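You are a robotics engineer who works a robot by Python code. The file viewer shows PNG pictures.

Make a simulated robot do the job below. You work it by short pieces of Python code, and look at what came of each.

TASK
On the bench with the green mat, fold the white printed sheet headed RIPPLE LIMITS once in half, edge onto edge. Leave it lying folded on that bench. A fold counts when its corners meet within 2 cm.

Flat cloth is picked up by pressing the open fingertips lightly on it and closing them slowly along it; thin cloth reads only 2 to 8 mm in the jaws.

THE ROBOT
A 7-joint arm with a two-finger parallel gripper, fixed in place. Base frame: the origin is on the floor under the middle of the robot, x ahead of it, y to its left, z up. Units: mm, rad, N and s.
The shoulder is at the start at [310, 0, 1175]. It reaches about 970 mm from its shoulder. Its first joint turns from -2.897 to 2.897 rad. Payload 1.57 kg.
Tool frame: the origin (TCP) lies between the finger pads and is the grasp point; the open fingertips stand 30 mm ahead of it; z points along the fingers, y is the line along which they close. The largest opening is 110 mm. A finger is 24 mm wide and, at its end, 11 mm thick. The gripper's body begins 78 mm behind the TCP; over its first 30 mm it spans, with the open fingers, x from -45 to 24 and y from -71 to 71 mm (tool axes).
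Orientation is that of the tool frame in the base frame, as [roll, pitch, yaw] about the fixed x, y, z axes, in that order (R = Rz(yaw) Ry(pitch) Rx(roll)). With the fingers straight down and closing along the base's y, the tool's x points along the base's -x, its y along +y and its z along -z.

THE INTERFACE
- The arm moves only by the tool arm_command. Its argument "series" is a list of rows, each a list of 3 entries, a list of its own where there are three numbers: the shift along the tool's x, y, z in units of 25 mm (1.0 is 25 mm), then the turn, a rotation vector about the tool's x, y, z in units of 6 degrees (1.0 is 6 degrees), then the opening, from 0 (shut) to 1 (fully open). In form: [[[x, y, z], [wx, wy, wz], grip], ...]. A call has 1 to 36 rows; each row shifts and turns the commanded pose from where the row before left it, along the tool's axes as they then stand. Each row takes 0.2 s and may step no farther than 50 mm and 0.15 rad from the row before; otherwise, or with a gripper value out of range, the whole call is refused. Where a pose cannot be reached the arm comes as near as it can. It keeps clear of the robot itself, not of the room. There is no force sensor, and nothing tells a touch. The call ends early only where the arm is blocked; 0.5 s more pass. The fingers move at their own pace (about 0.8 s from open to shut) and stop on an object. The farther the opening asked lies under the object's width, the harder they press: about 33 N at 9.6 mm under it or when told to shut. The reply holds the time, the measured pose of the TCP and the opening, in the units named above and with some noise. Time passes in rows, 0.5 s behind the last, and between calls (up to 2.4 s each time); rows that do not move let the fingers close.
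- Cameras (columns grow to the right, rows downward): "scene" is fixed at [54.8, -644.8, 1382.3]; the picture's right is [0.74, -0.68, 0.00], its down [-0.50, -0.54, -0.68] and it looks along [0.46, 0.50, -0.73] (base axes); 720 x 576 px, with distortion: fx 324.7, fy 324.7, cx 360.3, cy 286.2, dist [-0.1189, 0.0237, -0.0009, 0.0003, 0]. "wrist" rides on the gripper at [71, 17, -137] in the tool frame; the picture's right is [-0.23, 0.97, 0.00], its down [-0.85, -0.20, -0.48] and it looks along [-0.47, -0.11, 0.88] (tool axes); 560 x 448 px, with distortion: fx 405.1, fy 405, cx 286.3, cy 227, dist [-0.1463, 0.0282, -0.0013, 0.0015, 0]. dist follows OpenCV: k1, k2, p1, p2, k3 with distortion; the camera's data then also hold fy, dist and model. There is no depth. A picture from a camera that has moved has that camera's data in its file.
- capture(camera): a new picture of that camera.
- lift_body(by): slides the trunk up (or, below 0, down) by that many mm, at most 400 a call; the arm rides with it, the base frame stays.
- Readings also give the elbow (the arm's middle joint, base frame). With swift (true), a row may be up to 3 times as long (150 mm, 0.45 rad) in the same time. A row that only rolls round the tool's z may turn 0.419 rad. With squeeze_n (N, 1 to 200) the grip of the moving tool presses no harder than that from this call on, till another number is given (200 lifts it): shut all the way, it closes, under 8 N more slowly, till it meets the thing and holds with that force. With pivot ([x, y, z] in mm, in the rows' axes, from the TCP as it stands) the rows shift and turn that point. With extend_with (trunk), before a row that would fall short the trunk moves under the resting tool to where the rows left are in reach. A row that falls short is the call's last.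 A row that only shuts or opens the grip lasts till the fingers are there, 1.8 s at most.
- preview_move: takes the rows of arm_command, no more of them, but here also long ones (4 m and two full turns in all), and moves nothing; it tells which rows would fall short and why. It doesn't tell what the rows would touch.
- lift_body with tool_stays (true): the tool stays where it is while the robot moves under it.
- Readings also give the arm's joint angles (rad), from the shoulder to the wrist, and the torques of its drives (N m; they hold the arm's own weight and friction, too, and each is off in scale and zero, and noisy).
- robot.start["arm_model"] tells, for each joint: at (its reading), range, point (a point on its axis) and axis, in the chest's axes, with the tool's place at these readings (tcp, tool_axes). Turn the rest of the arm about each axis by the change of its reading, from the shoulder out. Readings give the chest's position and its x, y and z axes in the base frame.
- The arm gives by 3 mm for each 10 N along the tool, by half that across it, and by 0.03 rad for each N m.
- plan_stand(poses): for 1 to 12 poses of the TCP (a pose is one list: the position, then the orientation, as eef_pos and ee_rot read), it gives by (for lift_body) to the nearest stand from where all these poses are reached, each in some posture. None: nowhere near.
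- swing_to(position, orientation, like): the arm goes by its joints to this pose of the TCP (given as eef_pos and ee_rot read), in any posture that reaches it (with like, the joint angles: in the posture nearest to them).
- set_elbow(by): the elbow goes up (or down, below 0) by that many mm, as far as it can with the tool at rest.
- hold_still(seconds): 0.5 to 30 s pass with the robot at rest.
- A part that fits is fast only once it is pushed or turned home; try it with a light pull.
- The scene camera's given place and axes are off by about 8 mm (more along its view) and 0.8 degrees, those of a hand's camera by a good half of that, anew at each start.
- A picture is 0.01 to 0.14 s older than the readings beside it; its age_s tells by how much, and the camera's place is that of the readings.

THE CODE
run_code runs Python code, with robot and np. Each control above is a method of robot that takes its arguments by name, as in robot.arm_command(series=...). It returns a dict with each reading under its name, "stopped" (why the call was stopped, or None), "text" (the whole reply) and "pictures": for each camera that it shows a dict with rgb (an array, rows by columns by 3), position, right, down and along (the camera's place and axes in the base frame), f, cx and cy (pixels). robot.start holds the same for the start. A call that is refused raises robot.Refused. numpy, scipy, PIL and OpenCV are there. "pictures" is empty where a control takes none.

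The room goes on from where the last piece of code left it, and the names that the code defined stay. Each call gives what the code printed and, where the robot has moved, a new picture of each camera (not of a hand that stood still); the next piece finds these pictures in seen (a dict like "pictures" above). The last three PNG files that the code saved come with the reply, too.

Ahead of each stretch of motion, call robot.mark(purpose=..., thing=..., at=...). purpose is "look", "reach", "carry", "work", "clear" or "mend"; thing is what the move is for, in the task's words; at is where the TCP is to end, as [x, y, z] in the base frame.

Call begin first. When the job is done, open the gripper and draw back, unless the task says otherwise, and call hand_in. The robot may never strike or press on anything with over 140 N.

Request:
begin()

```text
The code runs in /workdir/runs/start0.
clock: 0.0
eef_pos: [677.7, -151.9, 1043.2]
ee_rot: [-3.14, -0.003, 3.141]
opening: 110.0
joint angles: [-0.504, 1.435, 1.134, 2.143, -1.696, -2.011, -1.637]
joint torques: [0.51, 17.83, -6.68, -0.7, -0.08, 0.14, -0.09]
elbow: [659.0, 154.9, 1139.4]
trunk travel left (down, up): [-350.0, 260.0]
chest position: [311.6, -0.8, 1173.9]
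chest axes: [[1.0, 0.0, -0.0007], [0.0, 1.0, -0.0002], [0.0007, 0.0002, 1.0]]
at 0 s; pictures: scene, wrist
```

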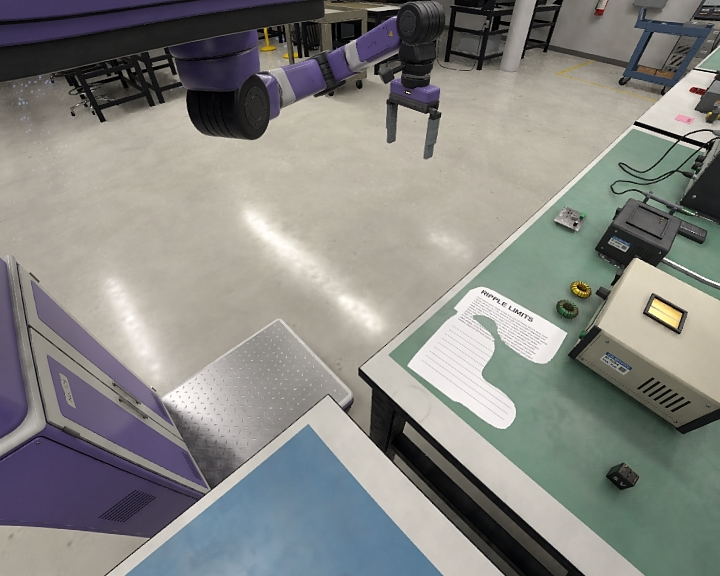

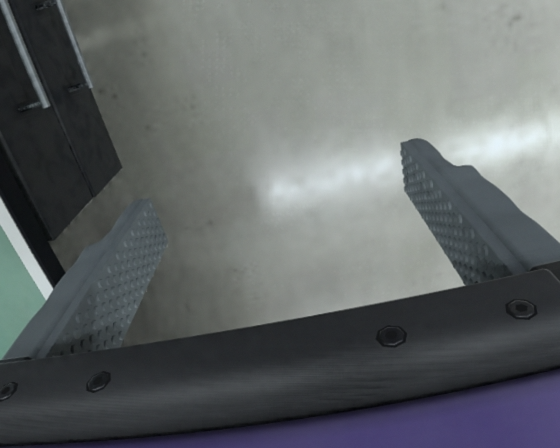

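```python
import numpy as np, cv2
from PIL import Image
s=robot.start
print(s.keys())
print(s['text'])
print(s['arm_model'])
p=s['pictures']['scene']
print({k:v for k,v in p.items() if k!='rgb'})
print({k:v for k,v in s['pictures']['wrist'].items() if k!='rgb'})
im=p['rgb']
Image.fromarray(im[260:450,390:610]).resize((1100,950),Image.BICUBIC).save('a.png')
Image.fromarray(im).resize((1440,1152),Image.BICUBIC).save('b.png')
```

```text
dict_keys(['stopped', 'text', 'clock', 'eef_pos', 'ee_rot', 'opening', 'joint angles', 'joint torques', 'elbow', 'trunk travel left (down, up)', 'chest position', 'chest axes', 'pictures', 'arm_model'])
clock: 0.0
eef_pos: [677.7, -151.9, 1043.2]
ee_rot: [-3.14, -0.003, 3.141]
opening: 110.0
joint angles: [-0.504, 1.435, 1.134, 2.143, -1.696, -2.011, -1.637]
joint torques: [0.51, 17.83, -6.68, -0.7, -0.08, 0.14, -0.09]
elbow: [659.0, 154.9, 1139.4]
trunk travel left (down, up): [-350.0, 260.0]
chest position: [311.6, -0.8, 1173.9]
chest axes: [[1.0, 0.0, -0.0007], [0.0, 1.0, -0.0002], [0.0007, 0.0002, 1.0]]
{'at': [-0.50423, 1.43518, 1.13446, 2.14326, -1.69646, -2.0101, -1.63729], 'range': [[-2.86234, 2.86234], [-1.46608, 2.16421], [-2.56563, 2.56563], [0.03491, 2.56563], [-2.86234, 2.86234], [-2.00713, 2.00713], [-3.00197, 3.00197]], 'point': [[-0.9, -0.3, 101.0], [-0.8, -0.3, 1.0], [98.5, 54.5, -14.4], [348.8, 153.3, -34.4], [380.1, 55.0, 15.9], [366.3, -152.9, 113.7], [366.3, -152.8, 43.7]], 'axis': [[0.0007, 0.0002, -1.0], [0.4831, -0.8756, 0.0001], [0.8676, 0.4787, -0.1345], [0.0974, -0.429, -0.8981], [-0.0601, -0.9032, 0.4249], [-0.9978, 0.0662, -0.0004], [0.0004, 0.0004, -1.0]], 'slides': [False, False, False, False, False, False, False], 'tcp': [366.4, -152.8, -129.3], 'tool_axes': [[-1.0, -0.0002, -0.0004], [-0.0002, 1.0, 0.0004],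 [0.0004, 0.0004, -1.0]]}
{'position': array([  54.8, -644.8, 1382.3]), 'right': array([ 0.7358, -0.6772,  0.    ]), 'down': array([-0.4976, -0.5407, -0.6783]), 'along': array([ 0.4593,  0.4991, -0.7348]), 'f': 324.7, 'cx': 360.3, 'cy': 286.2, 'fy': 324.7, 'dist': array([-0.1189,  0.0237, -0.0009,  0.0003,  0.    ]), 'model': 'radial', 'age_s': 0.047}
{'position': array([ 606.2, -137. , 1180. ]), 'right': array([ 2.264e-01,  9.740e-01, -6.000e-04]), 'down': array([ 0.8558, -0.1987,  0.4776]), 'along': array([ 0.4651, -0.1086, -0.8786]), 'f': 405.1, 'cx': 286.3, 'cy': 227.0, 'fy': 405.0, 'dist': array([-0.1463,  0.0282, -0.0013,  0.0015,  0.    ]), 'model': 'radial', 'age_s': 0.035}
at 0 s; pictures: a.png, b.png
```

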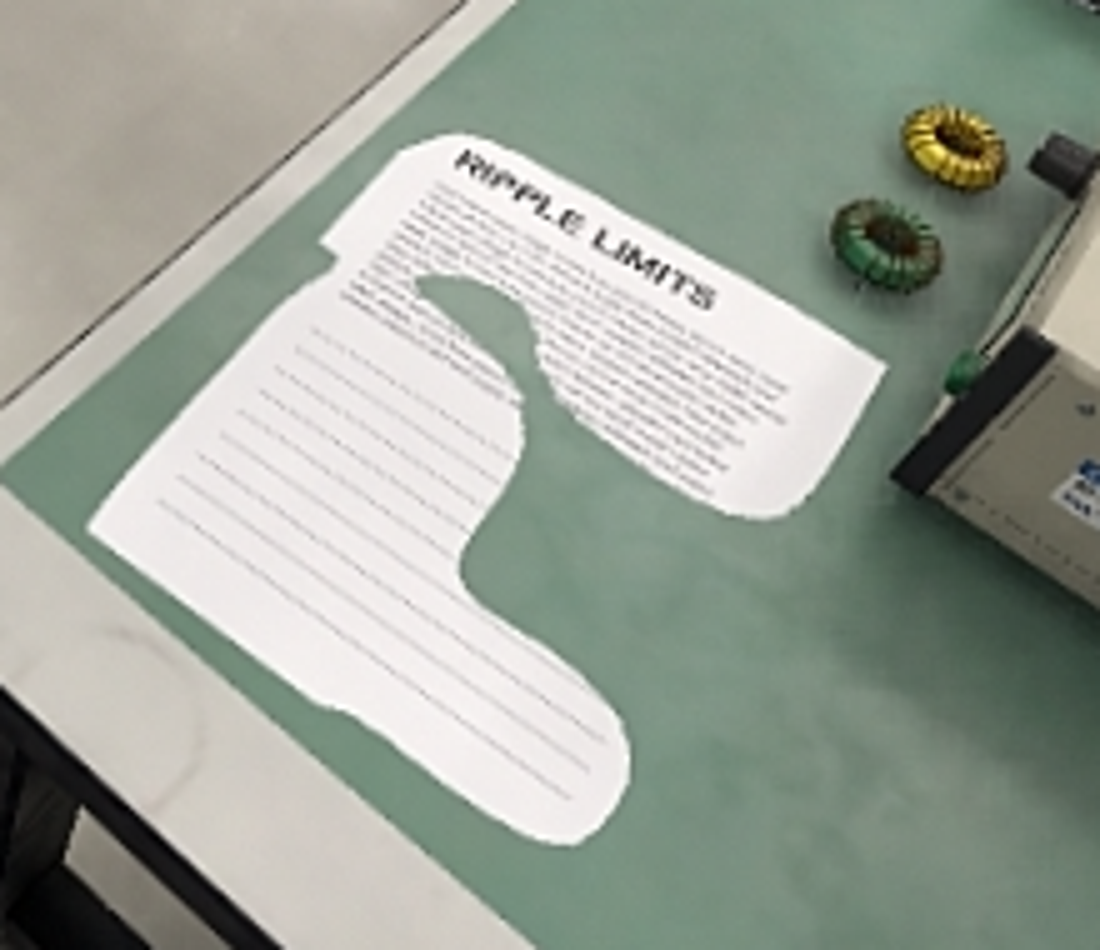

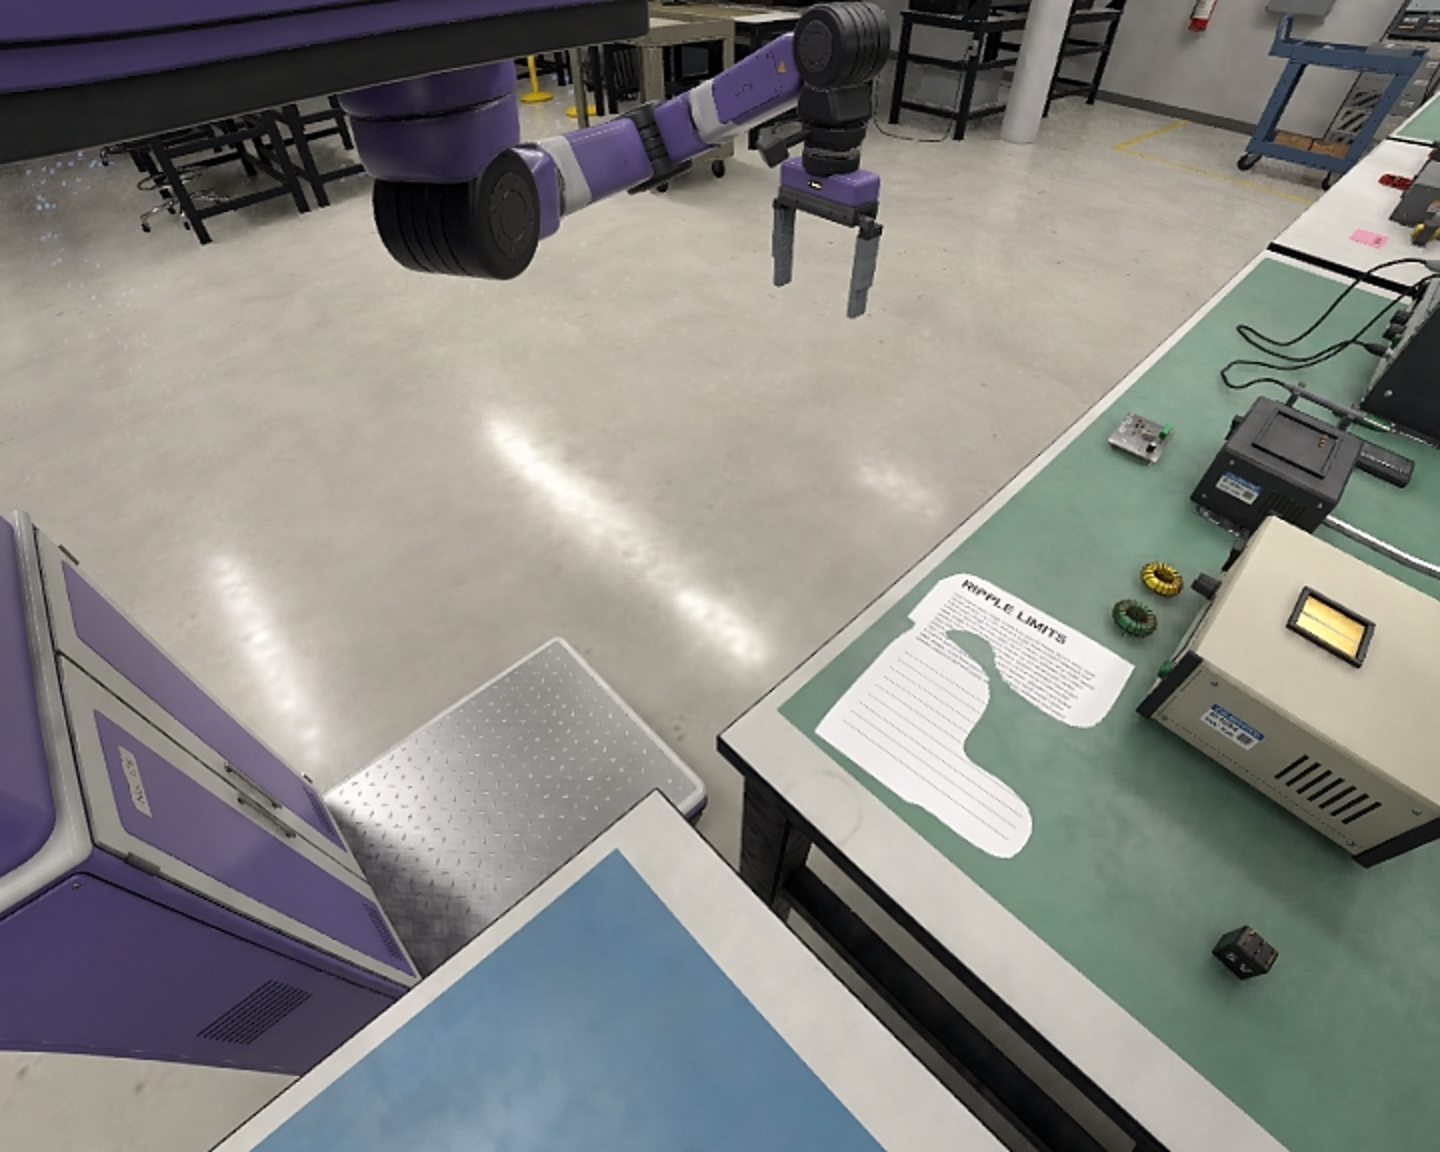

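```python
from scipy.spatial.transform import Rotation as Rot
def K(p): return np.array([[p['f'],0,p['cx']],[0,p.get('fy',p['f']),p['cy']],[0,0,1.]])
def Rc(p):
    M=np.array([p['right'],p['down'],p['along']],float).T
    U,_,Vt=np.linalg.svd(M); return U@Vt
def ray(p,uv):
    uv=np.array(uv,float).reshape(-1,1,2)
    n=cv2.undistortPointsIter(uv,K(p),np.array(p['dist'],float),None,None,(cv2.TERM_CRITERIA_COUNT|cv2.TERM_CRITERIA_EPS,100,1e-9)).reshape(-1,2)
    d=np.c_[n,np.ones(len(n))]@Rc(p).T
    return d/np.linalg.norm(d,axis=1,keepdims=True)
def onz(p,uv,z):
    d=ray(p,uv); o=np.array(p['position'],float)
    return o+d*((z-o[2])/d[:,2])[:,None]
def proj(p,X):
    X=np.array(X,float).reshape(-1,3)
    c=(X-np.array(p['position']))@Rc(p)
    uv,_=cv2.projectPoints(c,np.zeros(3),np.zeros(3),K(p),np.array(p['dist'],float))
    return uv.reshape(-1,2)
def ortho(p,z,x0,x1,y0,y1,s=2.):
    # top view: right = +x, up = +y
    xs=np.arange(x0,x1,1/s); ys=np.arange(y1,y0,-1/s)
    X,Y=np.meshgrid(xs,ys)
    P=np.c_[X.ravel(),Y.ravel(),np.full(X.size,z)]
    c=(P-np.array(p['position']))@Rc(p)
    x=c[:,0]/c[:,2];y=c[:,1]/c[:,2];r2=x*x+y*y
    k1,k2,p1,p2,k3=p['dist']
    f=1+k1*r2+k2*r2*r2+k3*r2**3
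    xd=x*f+2*p1*x*y+p2*(r2+2*x*x); yd=y*f+p1*(r2+2*y*y)+2*p2*x*y
    u=(xd*p['f']+p['cx']); v=(yd*p.get('fy',p['f'])+p['cy'])
    u[c[:,2]<=0]=-10
    o=cv2.remap(p['rgb'],u.reshape(X.shape).astype('f4'),v.reshape(X.shape).astype('f4'),cv2.INTER_CUBIC)
    o=np.ascontiguousarray(o)
    for gx in np.arange(np.ceil(x0/50)*50,x1,50):
        c_=int((gx-x0)*s); cv2.line(o,(c_,0),(c_,12),(255,0,0),1); cv2.putText(o,str(int(gx)),(c_+2,22),0,0.45,(255,0,0),1)
    for gy in np.arange(np.ceil(y0/50)*50,y1,50):
        r_=int((y1-gy)*s); cv2.line(o,(0,r_),(12,r_),(255,0,0),1); cv2.putText(o,str(int(gy)),(14,r_+4),0,0.45,(255,0,0),1)
        for gx in np.arange(np.ceil(x0/50)*50,x1,50):
            cv2.drawMarker(o,(int((gx-x0)*s),r_),(255,0,0),cv2.MARKER_CROSS,5,1)
    return o
S0=robot.start['pictures']['scene']; W0=robot.start['pictures']['wrist']
Image.fromarray(W0['rgb'][160:400,0:160]).resize((800,1200),Image.BICUBIC).save('a.png')
for z in (700,750,800,850,900):
    print(z,onz(S0,[(407.5,365.5),(567.5,333.5),(359.5,368),(389,355),(634,125)],z).round(0).tolist())
Image.fromarray(ortho(S0,800,250,1000,-1150,-400,1.4)).save('b.png')
```

```text
700 [[391.0, -443.0, 700.0], [768.0, -677.0, 700.0], [304.0, -371.0, 700.0], [380.0, -394.0, 700.0], [2774.0, -340.0, 700.0]]
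750 [[366.0, -458.0, 750.0], [716.0, -675.0, 750.0], [286.0, -391.0, 750.0], [356.0, -412.0, 750.0], [2575.0, -362.0, 750.0]]
800 [[342.0, -473.0, 800.0], [664.0, -672.0, 800.0], [267.0, -411.0, 800.0], [332.0, -431.0, 800.0], [2376.0, -385.0, 800.0]]
850 [[317.0, -488.0, 850.0], [611.0, -670.0, 850.0], [249.0, -432.0, 850.0], [308.0, -449.0, 850.0], [2177.0, -407.0, 850.0]]
900 [[292.0, -502.0, 900.0], [559.0, -667.0, 900.0], [231.0, -452.0, 900.0], [284.0, -467.0, 900.0], [1977.0, -429.0, 900.0]]
at 0 s; pictures: a.png, b.png
```

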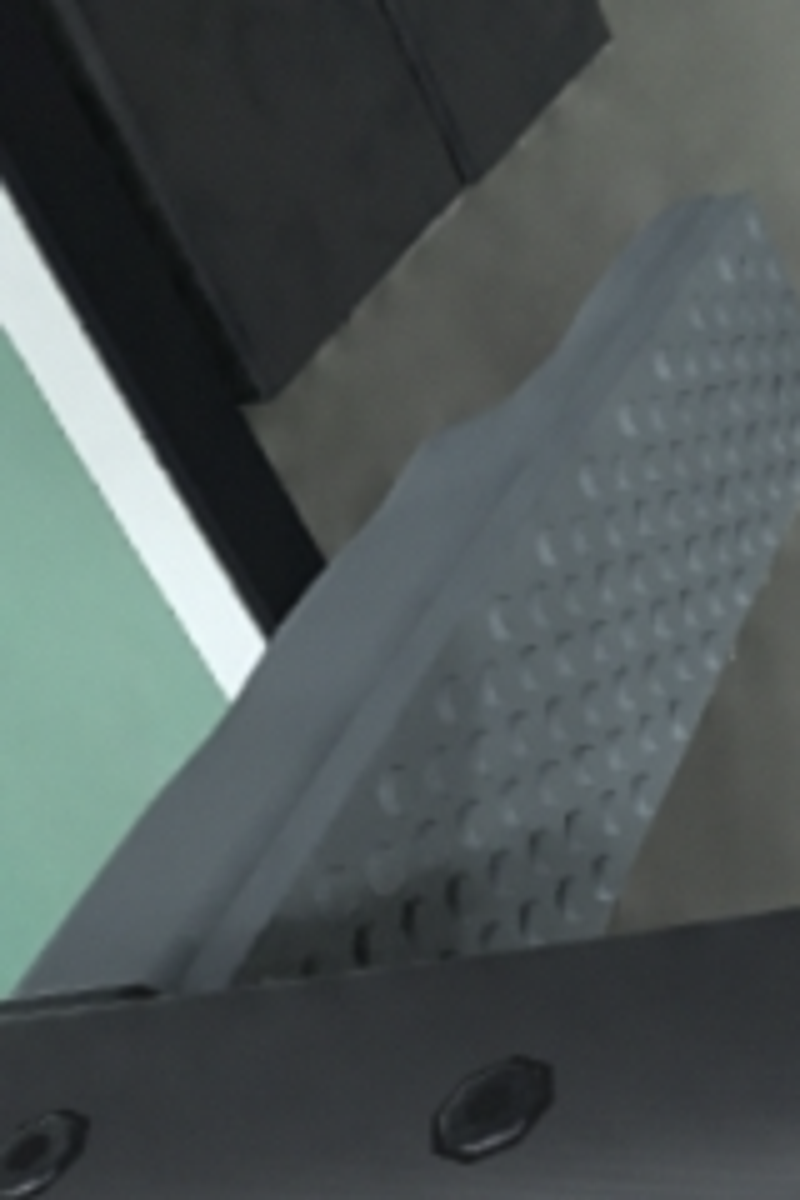

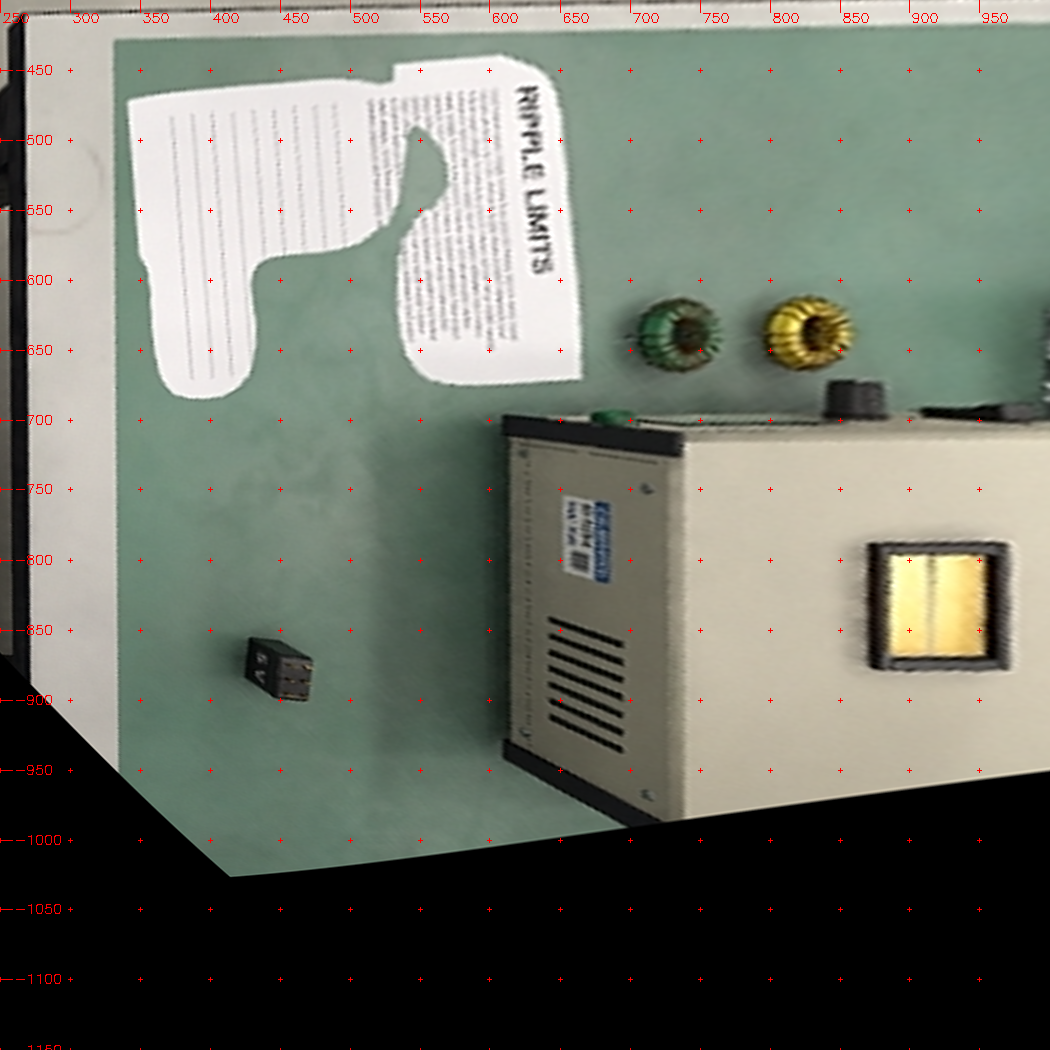

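```python
for z in (750,800,825,850,875,900):
    a=onz(W0,[(0,224.5),(46,299.5)],z); b=onz(S0,[(389,355),(554,204),(632,129)],z)
    print(z,a.round(0).tolist(),b.round(0).tolist())
Image.fromarray(np.vstack([ortho(W0,850,550,1050,-600,-300,2),ortho(S0,850,550,1050,-600,-300,2)])).save('a.png')
```

```text
750 [[746.0, -555.0, 750.0], [872.0, -554.0, 750.0]] [[356.0, -412.0, 750.0], [1256.0, -396.0, 750.0], [2481.0, -374.0, 750.0]]
800 [[730.0, -506.0, 800.0], [841.0, -505.0, 800.0]] [[332.0, -431.0, 800.0], [1161.0, -416.0, 800.0], [2289.0, -395.0, 800.0]]
825 [[722.0, -482.0, 825.0], [825.0, -481.0, 825.0]] [[320.0, -440.0, 825.0], [1113.0, -426.0, 825.0], [2194.0, -406.0, 825.0]]
850 [[713.0, -458.0, 850.0], [810.0, -457.0, 850.0]] [[308.0, -449.0, 850.0], [1066.0, -436.0, 850.0], [2098.0, -417.0, 850.0]]
875 [[705.0, -433.0, 875.0], [794.0, -433.0, 875.0]] [[296.0, -458.0, 875.0], [1018.0, -445.0, 875.0], [2002.0, -427.0, 875.0]]
900 [[697.0, -409.0, 900.0], [779.0, -408.0, 900.0]] [[284.0, -467.0, 900.0], [971.0, -455.0, 900.0], [1906.0, -438.0, 900.0]]
at 0 s; pictures: a.png
```

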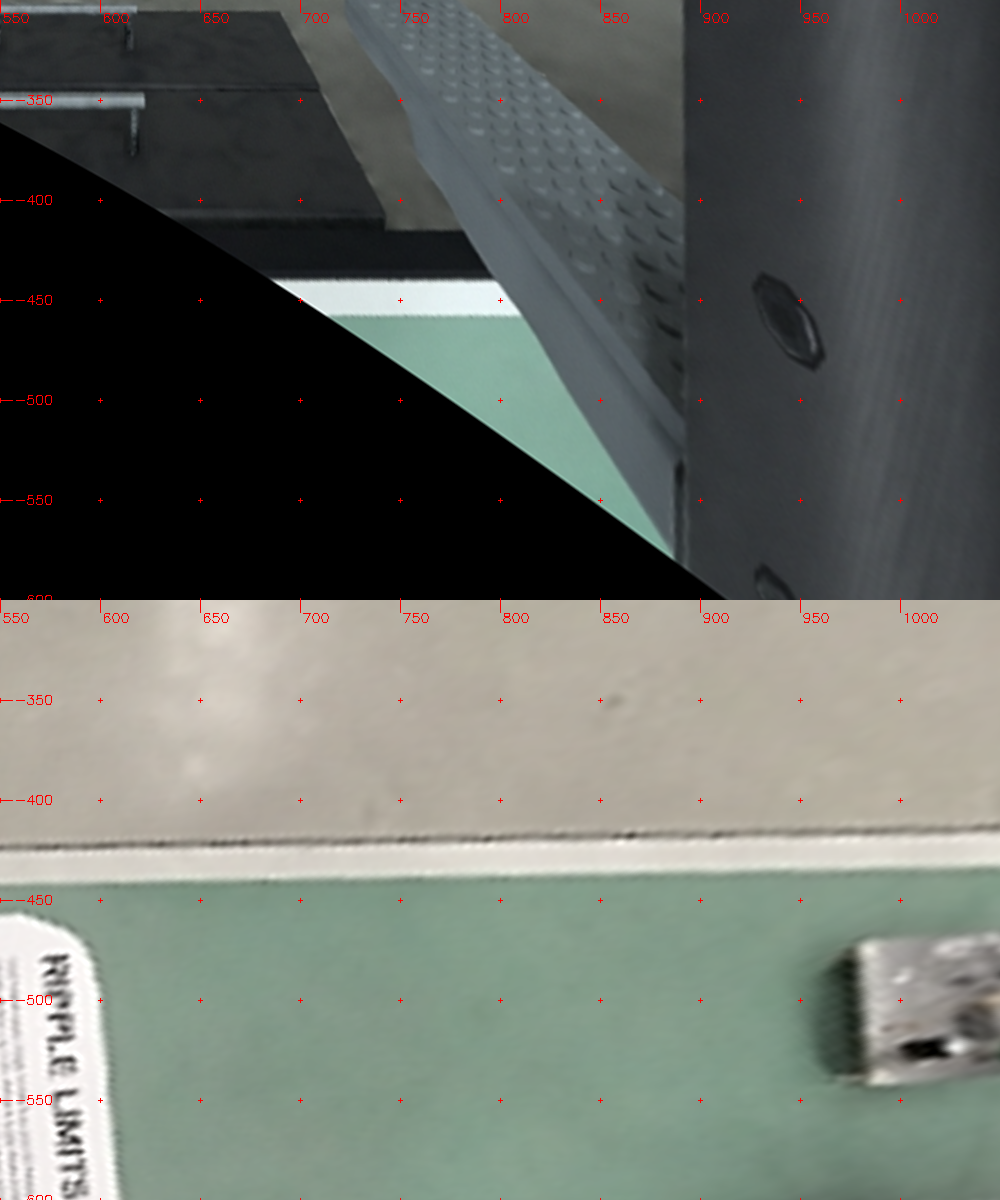

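```python
def avg(cam,n=6):
    ps=[robot.capture(camera=cam)['pictures'][cam] for _ in range(n)]
    q=dict(ps[-1]); q['rgb']=np.mean([x['rgb'].astype(float) for x in ps],0).round().astype('u1')
    for k in ('position','right','down','along'): q[k]=np.mean([x[k] for x in ps],0)
    return q
S0=avg('scene')
Image.fromarray(ortho(S0,858,150,750,-800,-380,2.2)).save('a.png')
def Rtool(tilt=0,yaw=0):
    # tool x = +Y, y = +X, z down; tilt>0: fingers point toward +X
    R0=np.array([[0,1,0],[1,0,0],[0,0,-1.]]).T
    return Rot.from_euler('z',yaw,degrees=True).as_matrix()@Rot.from_euler('y',-tilt,degrees=True).as_matrix()@R0
def eul(R): return Rot.from_matrix(R).as_euler('xyz')
def rows_to(p,R,way):
    rows=[]
    for (q,Q,g) in way:
        q=np.array(q,float)
        rows.append([(R.T@(q-p)/25).tolist(),(Rot.from_matrix(R.T@Q).as_rotvec()/np.radians(6)).tolist(),float(g)])
        p,R=q,Q
    return rows
cp=np.array(robot.start['eef_pos'],float); cR=Rot.from_euler('xyz',robot.start['ee_rot']).as_matrix()
print(Rtool(45,4).round(2))
way=[((585,-565,1000),Rtool(0,4),.5),((585,-565,888),Rtool(0,4),.5),((560,-567,960),Rtool(0,4),0),((460,-575,1030),Rtool(20,4),0),((360,-582,960),Rtool(45,4),0),((320,-585,895),Rtool(50,4),0)]
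r=robot.preview_move(series=rows_to(cp,cR,way)); print(r['text'])
print(robot.plan_stand(poses=[list(map(float,w[0]))+eul(w[1]).tolist() for w in way])['text'])
```

```text
[[-0.07  0.71  0.71]
 [ 1.    0.05  0.05]
 [ 0.    0.71 -0.71]]
every row is in reach
by: 0.0
at 0 s; pictures: scene, wrist, a.png
```

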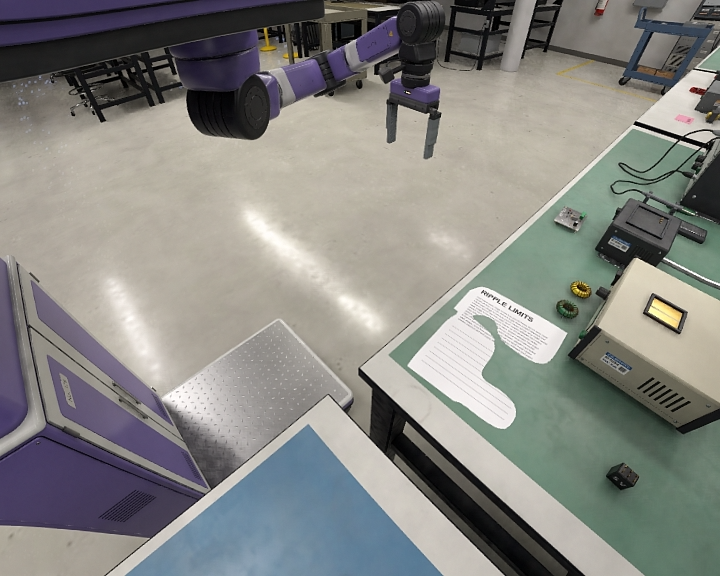

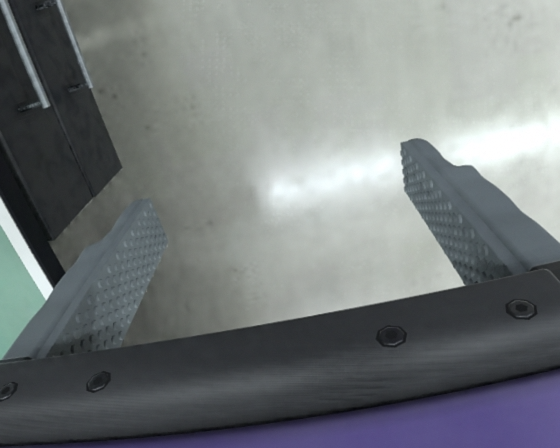

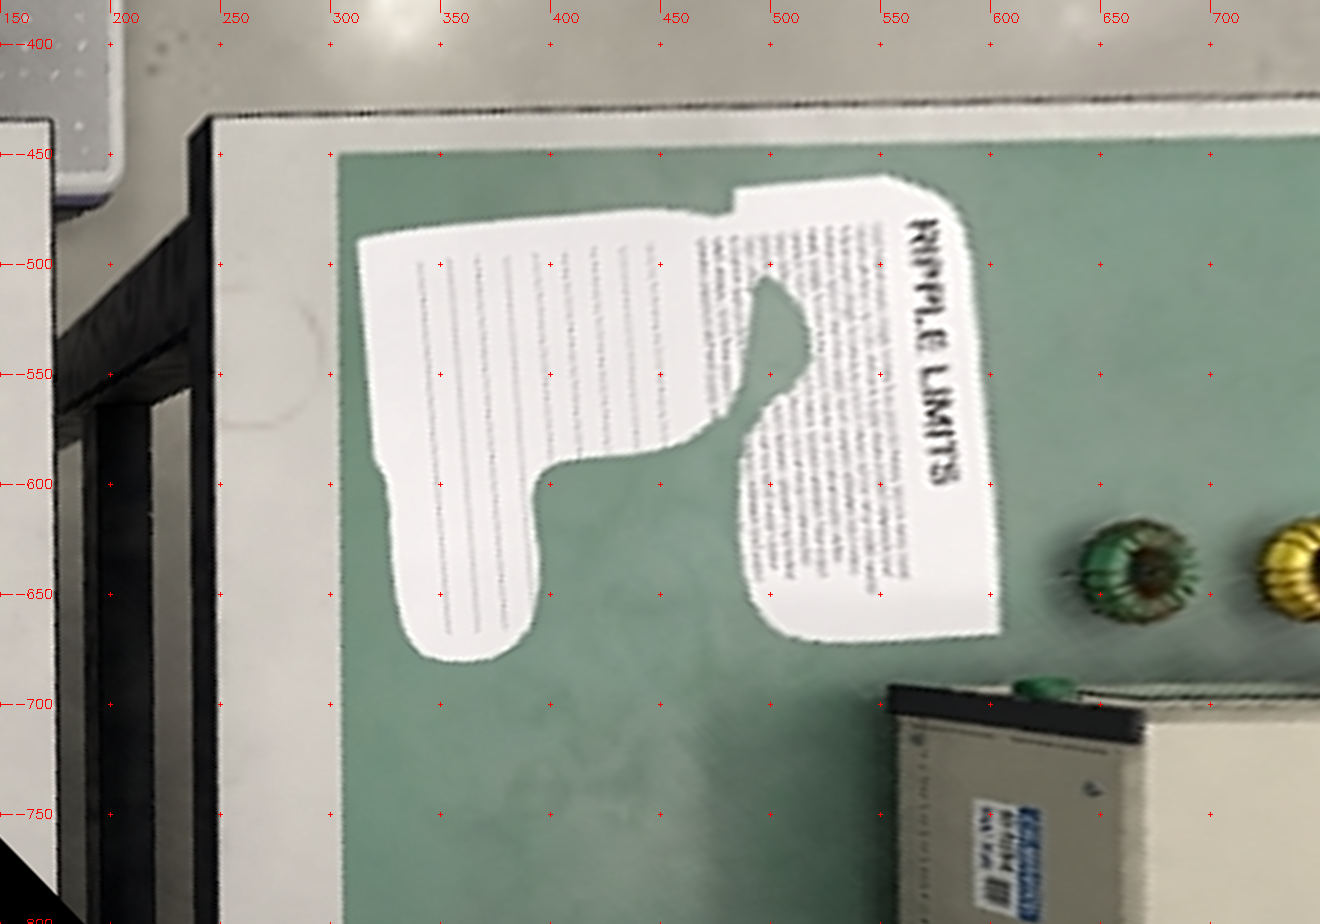

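```python
from scipy.spatial.transform import Slerp
cg=1.0
log=[]
def line(q,Q,g,n,ease=True,p=None,R=None,g0=None):
    p=cp if p is None else np.array(p,float); R=cR if R is None else R; g0=cg if g0 is None else g0
    sl=Slerp([0,1],Rot.from_matrix([R,Q])); out=[]
    for i in range(1,n+1):
        t=i/n
        if ease: t=0.5*t+0.5*(0.5-0.5*np.cos(np.pi*t))
        t=min(t,1.0)
        out.append((p+(np.array(q,float)-p)*t,sl(t).as_matrix(),g0+(g-g0)*t))
    return out
def go(way,**kw):
    global cp,cR,cg,last
    r=robot.arm_command(series=rows_to(cp,cR,way),**kw)
    cp,cR,cg=np.array(way[-1][0],float),way[-1][1],way[-1][2]
    last=r; log.append(r)
    Rm=Rot.from_euler('xyz',r['ee_rot']).as_matrix()
    print('stopped',r['stopped'],'cmd',cp.round(1),'meas',r['eef_pos'],'rot err',np.degrees(Rot.from_matrix(Rm@cR.T).as_rotvec()).round(2),'open',r['opening'])
    print(' q',r['joint angles'],'tau',r['joint torques'],'elbow',r['elbow'],'chest',r['chest position'])
    return r
robot.mark(purpose='reach',thing='top edge of the RIPPLE LIMITS sheet',at=[585,-565,890])
way=line((590,-490,1020),Rtool(0,4),0.6,14)
print(robot.preview_move(series=rows_to(cp,cR,way))['text'])
r=go(way)
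W1=avg('wrist'); S1=avg('scene')
Image.fromarray(ortho(W1,858,250,750,-750,-400,2.4)).save('a.png')
```

```text
every row is in reach
stopped None cmd [ 590. -490. 1020.] meas [588.6, -489.4, 1020.2] rot err [ 0.06 -0.03  0.08] open 66.0
 q [0.333, 1.658, 1.429, 1.541, -1.655, -1.712, -0.386] tau [0.13, 22.35, -8.19, -0.48, -0.09, 0.07, -0.11] elbow [660.1, -158.6, 1213.8] chest [309.7, -1.1, 1173.0]
at 4 s; pictures: scene, wrist, a.png
```

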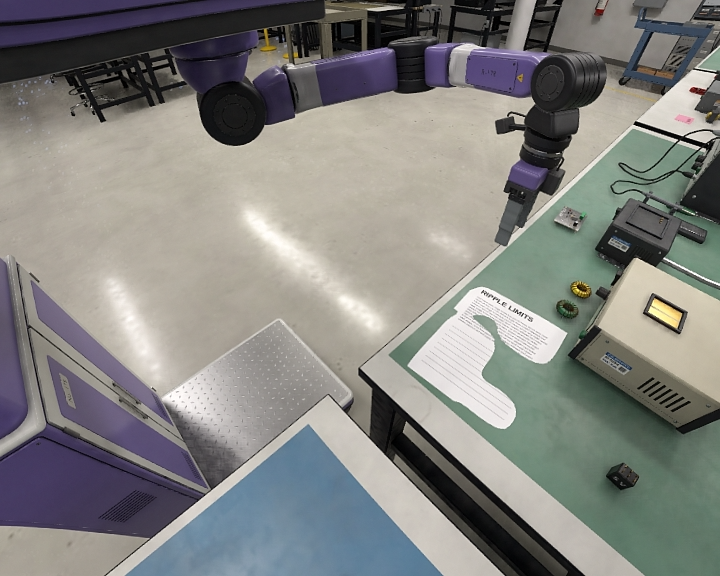

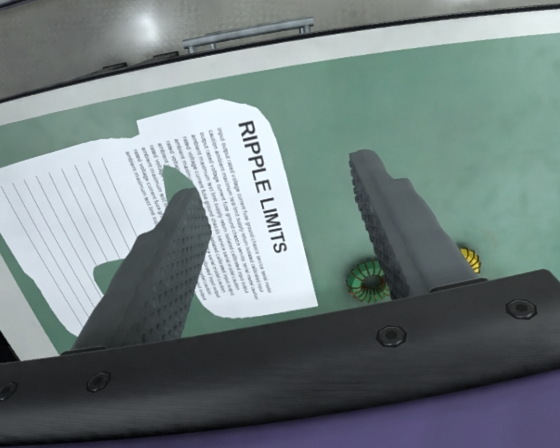

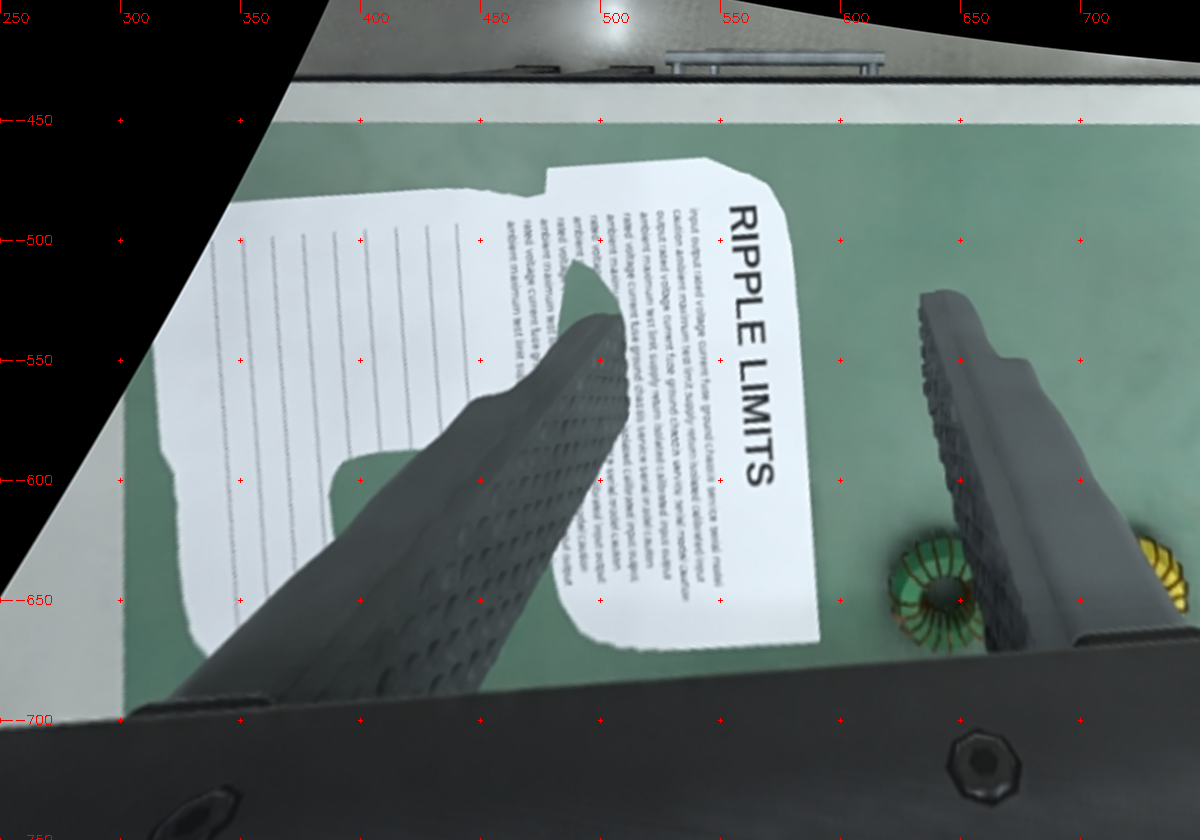

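```python
Image.fromarray(W1['rgb'][80:330,0:340]).resize((1360,1000),Image.BICUBIC).save('a.png')
g=ortho(W1,858,280,620,-700,-440,3.5).astype(float)
g=np.clip((g-190)*4,0,255).astype('u1')
Image.fromarray(g).save('b.png')
print({k:v for k,v in W1.items() if k!='rgb'})
```

```text
{'position': array([ 601.8, -417.5, 1156.9]), 'right': array([ 0.9873, -0.1588, -0.0012]), 'down': array([-0.1388, -0.8666,  0.4794]), 'along': array([-0.0772, -0.4732, -0.8776]), 'f': 405.1, 'cx': 286.3, 'cy': 227.0, 'fy': 405.0, 'dist': array([-0.1463,  0.0282, -0.0013,  0.0015,  0.    ]), 'model': 'radial', 'age_s': 0.016}
at 4 s; pictures: a.png, b.png
```

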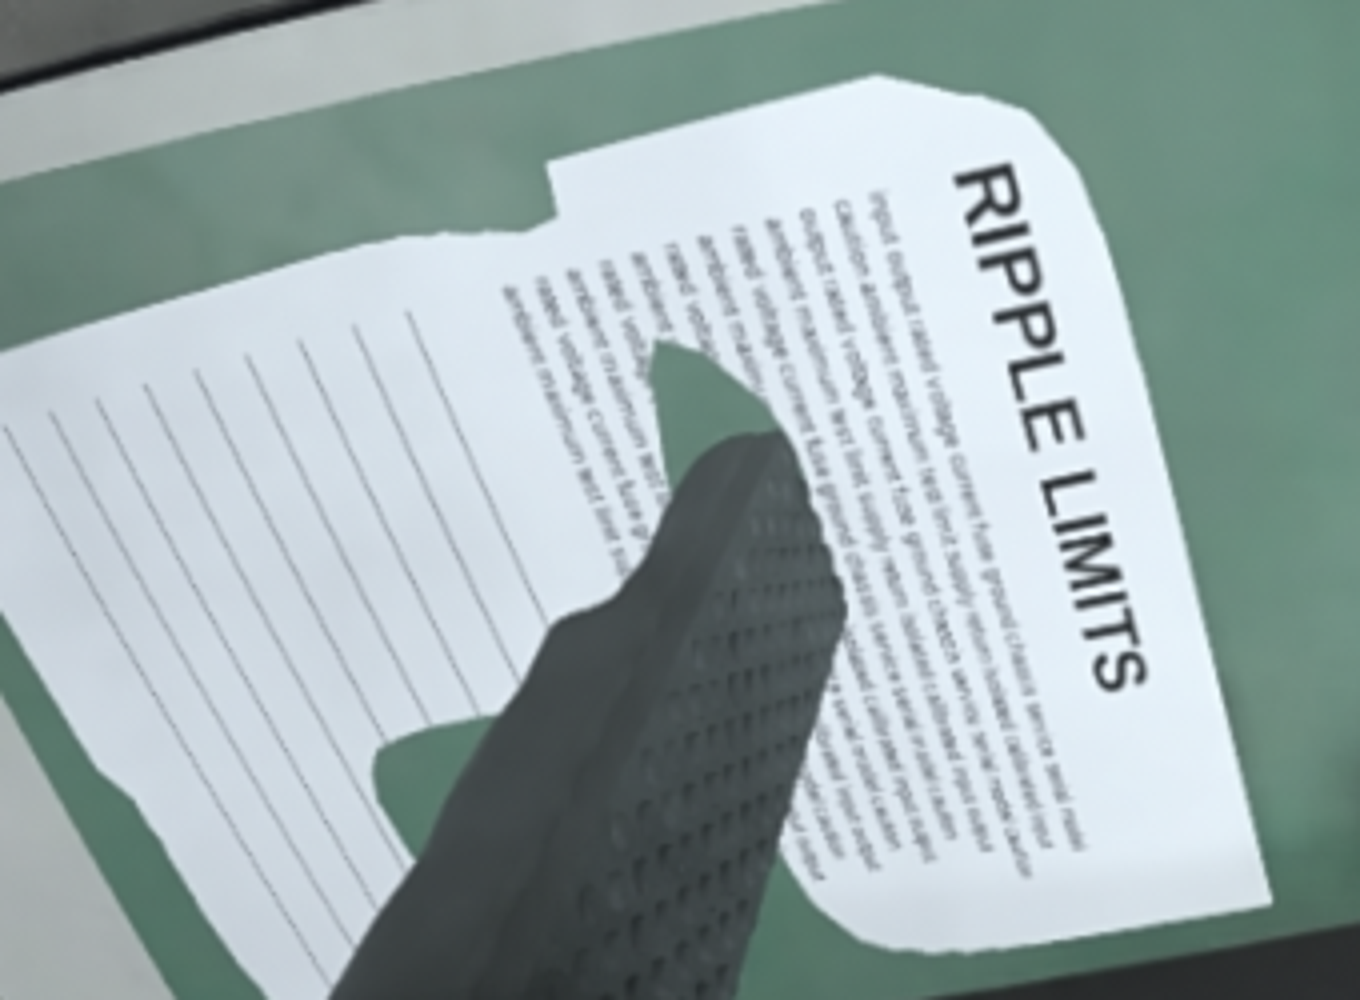

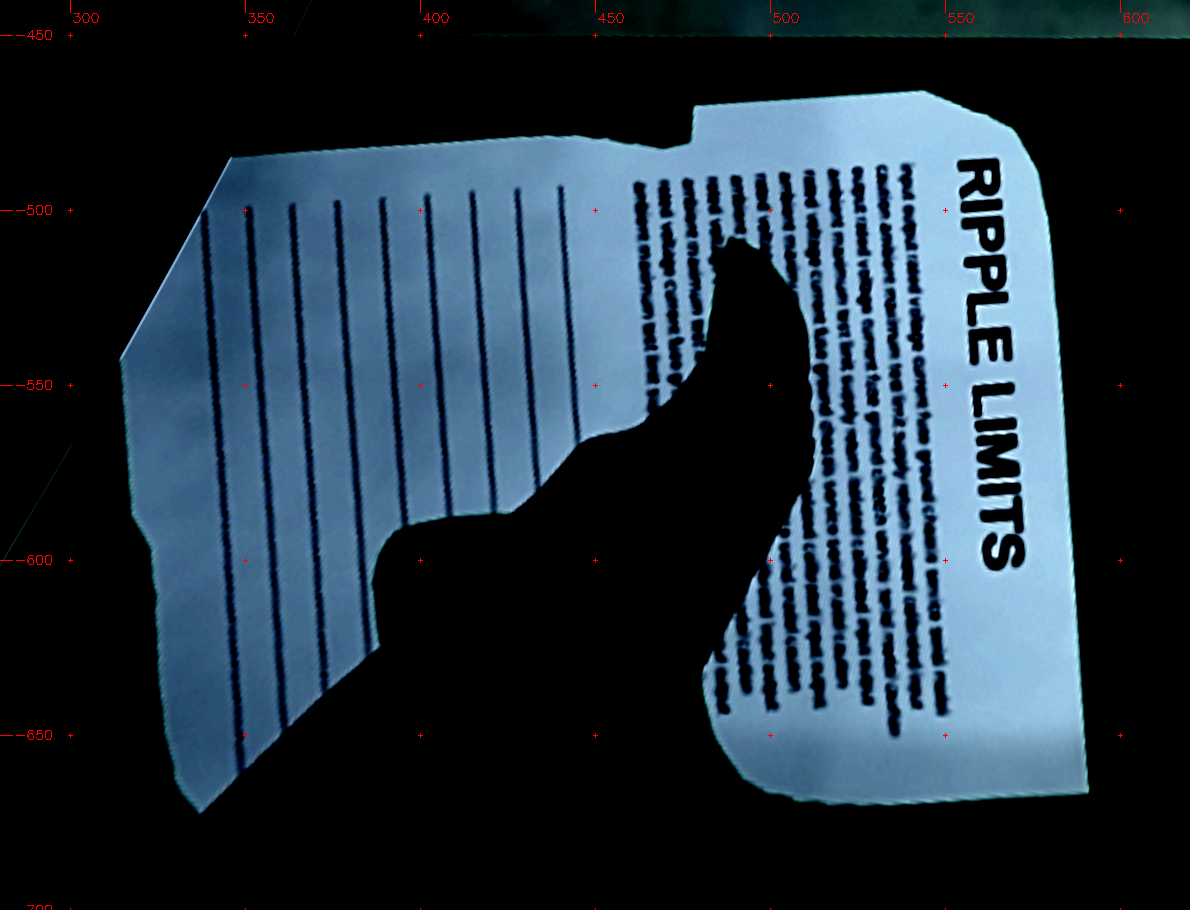

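```python
robot.mark(purpose='reach',thing='top edge of the RIPPLE LIMITS sheet',at=[552,-567,885])
r=go(line((552,-567,930),Rtool(0,3.6),50/110,6))
W2=avg('wrist',8); S2=avg('scene')
Image.fromarray(ortho(W2,858,400,680,-700,-460,4)).save('a.png')
Image.fromarray(ortho(W1,858,400,680,-700,-460,4)).save('b.png')
```

```text
stopped None cmd [ 552. -567.  930.] meas [551.5, -566.3, 929.5] rot err [ 0.41 -0.07  0.25] open 54.8
 q [0.557, 1.543, 1.532, 1.316, -1.534, -1.607, -0.368] tau [0.99, 24.21, -8.23, -0.01, -0.15, 0.04, -0.07] elbow [615.8, -235.9, 1166.3] chest [309.7, -1.4, 1172.8]
at 6 s; pictures: scene, wrist, a.png, b.png
```

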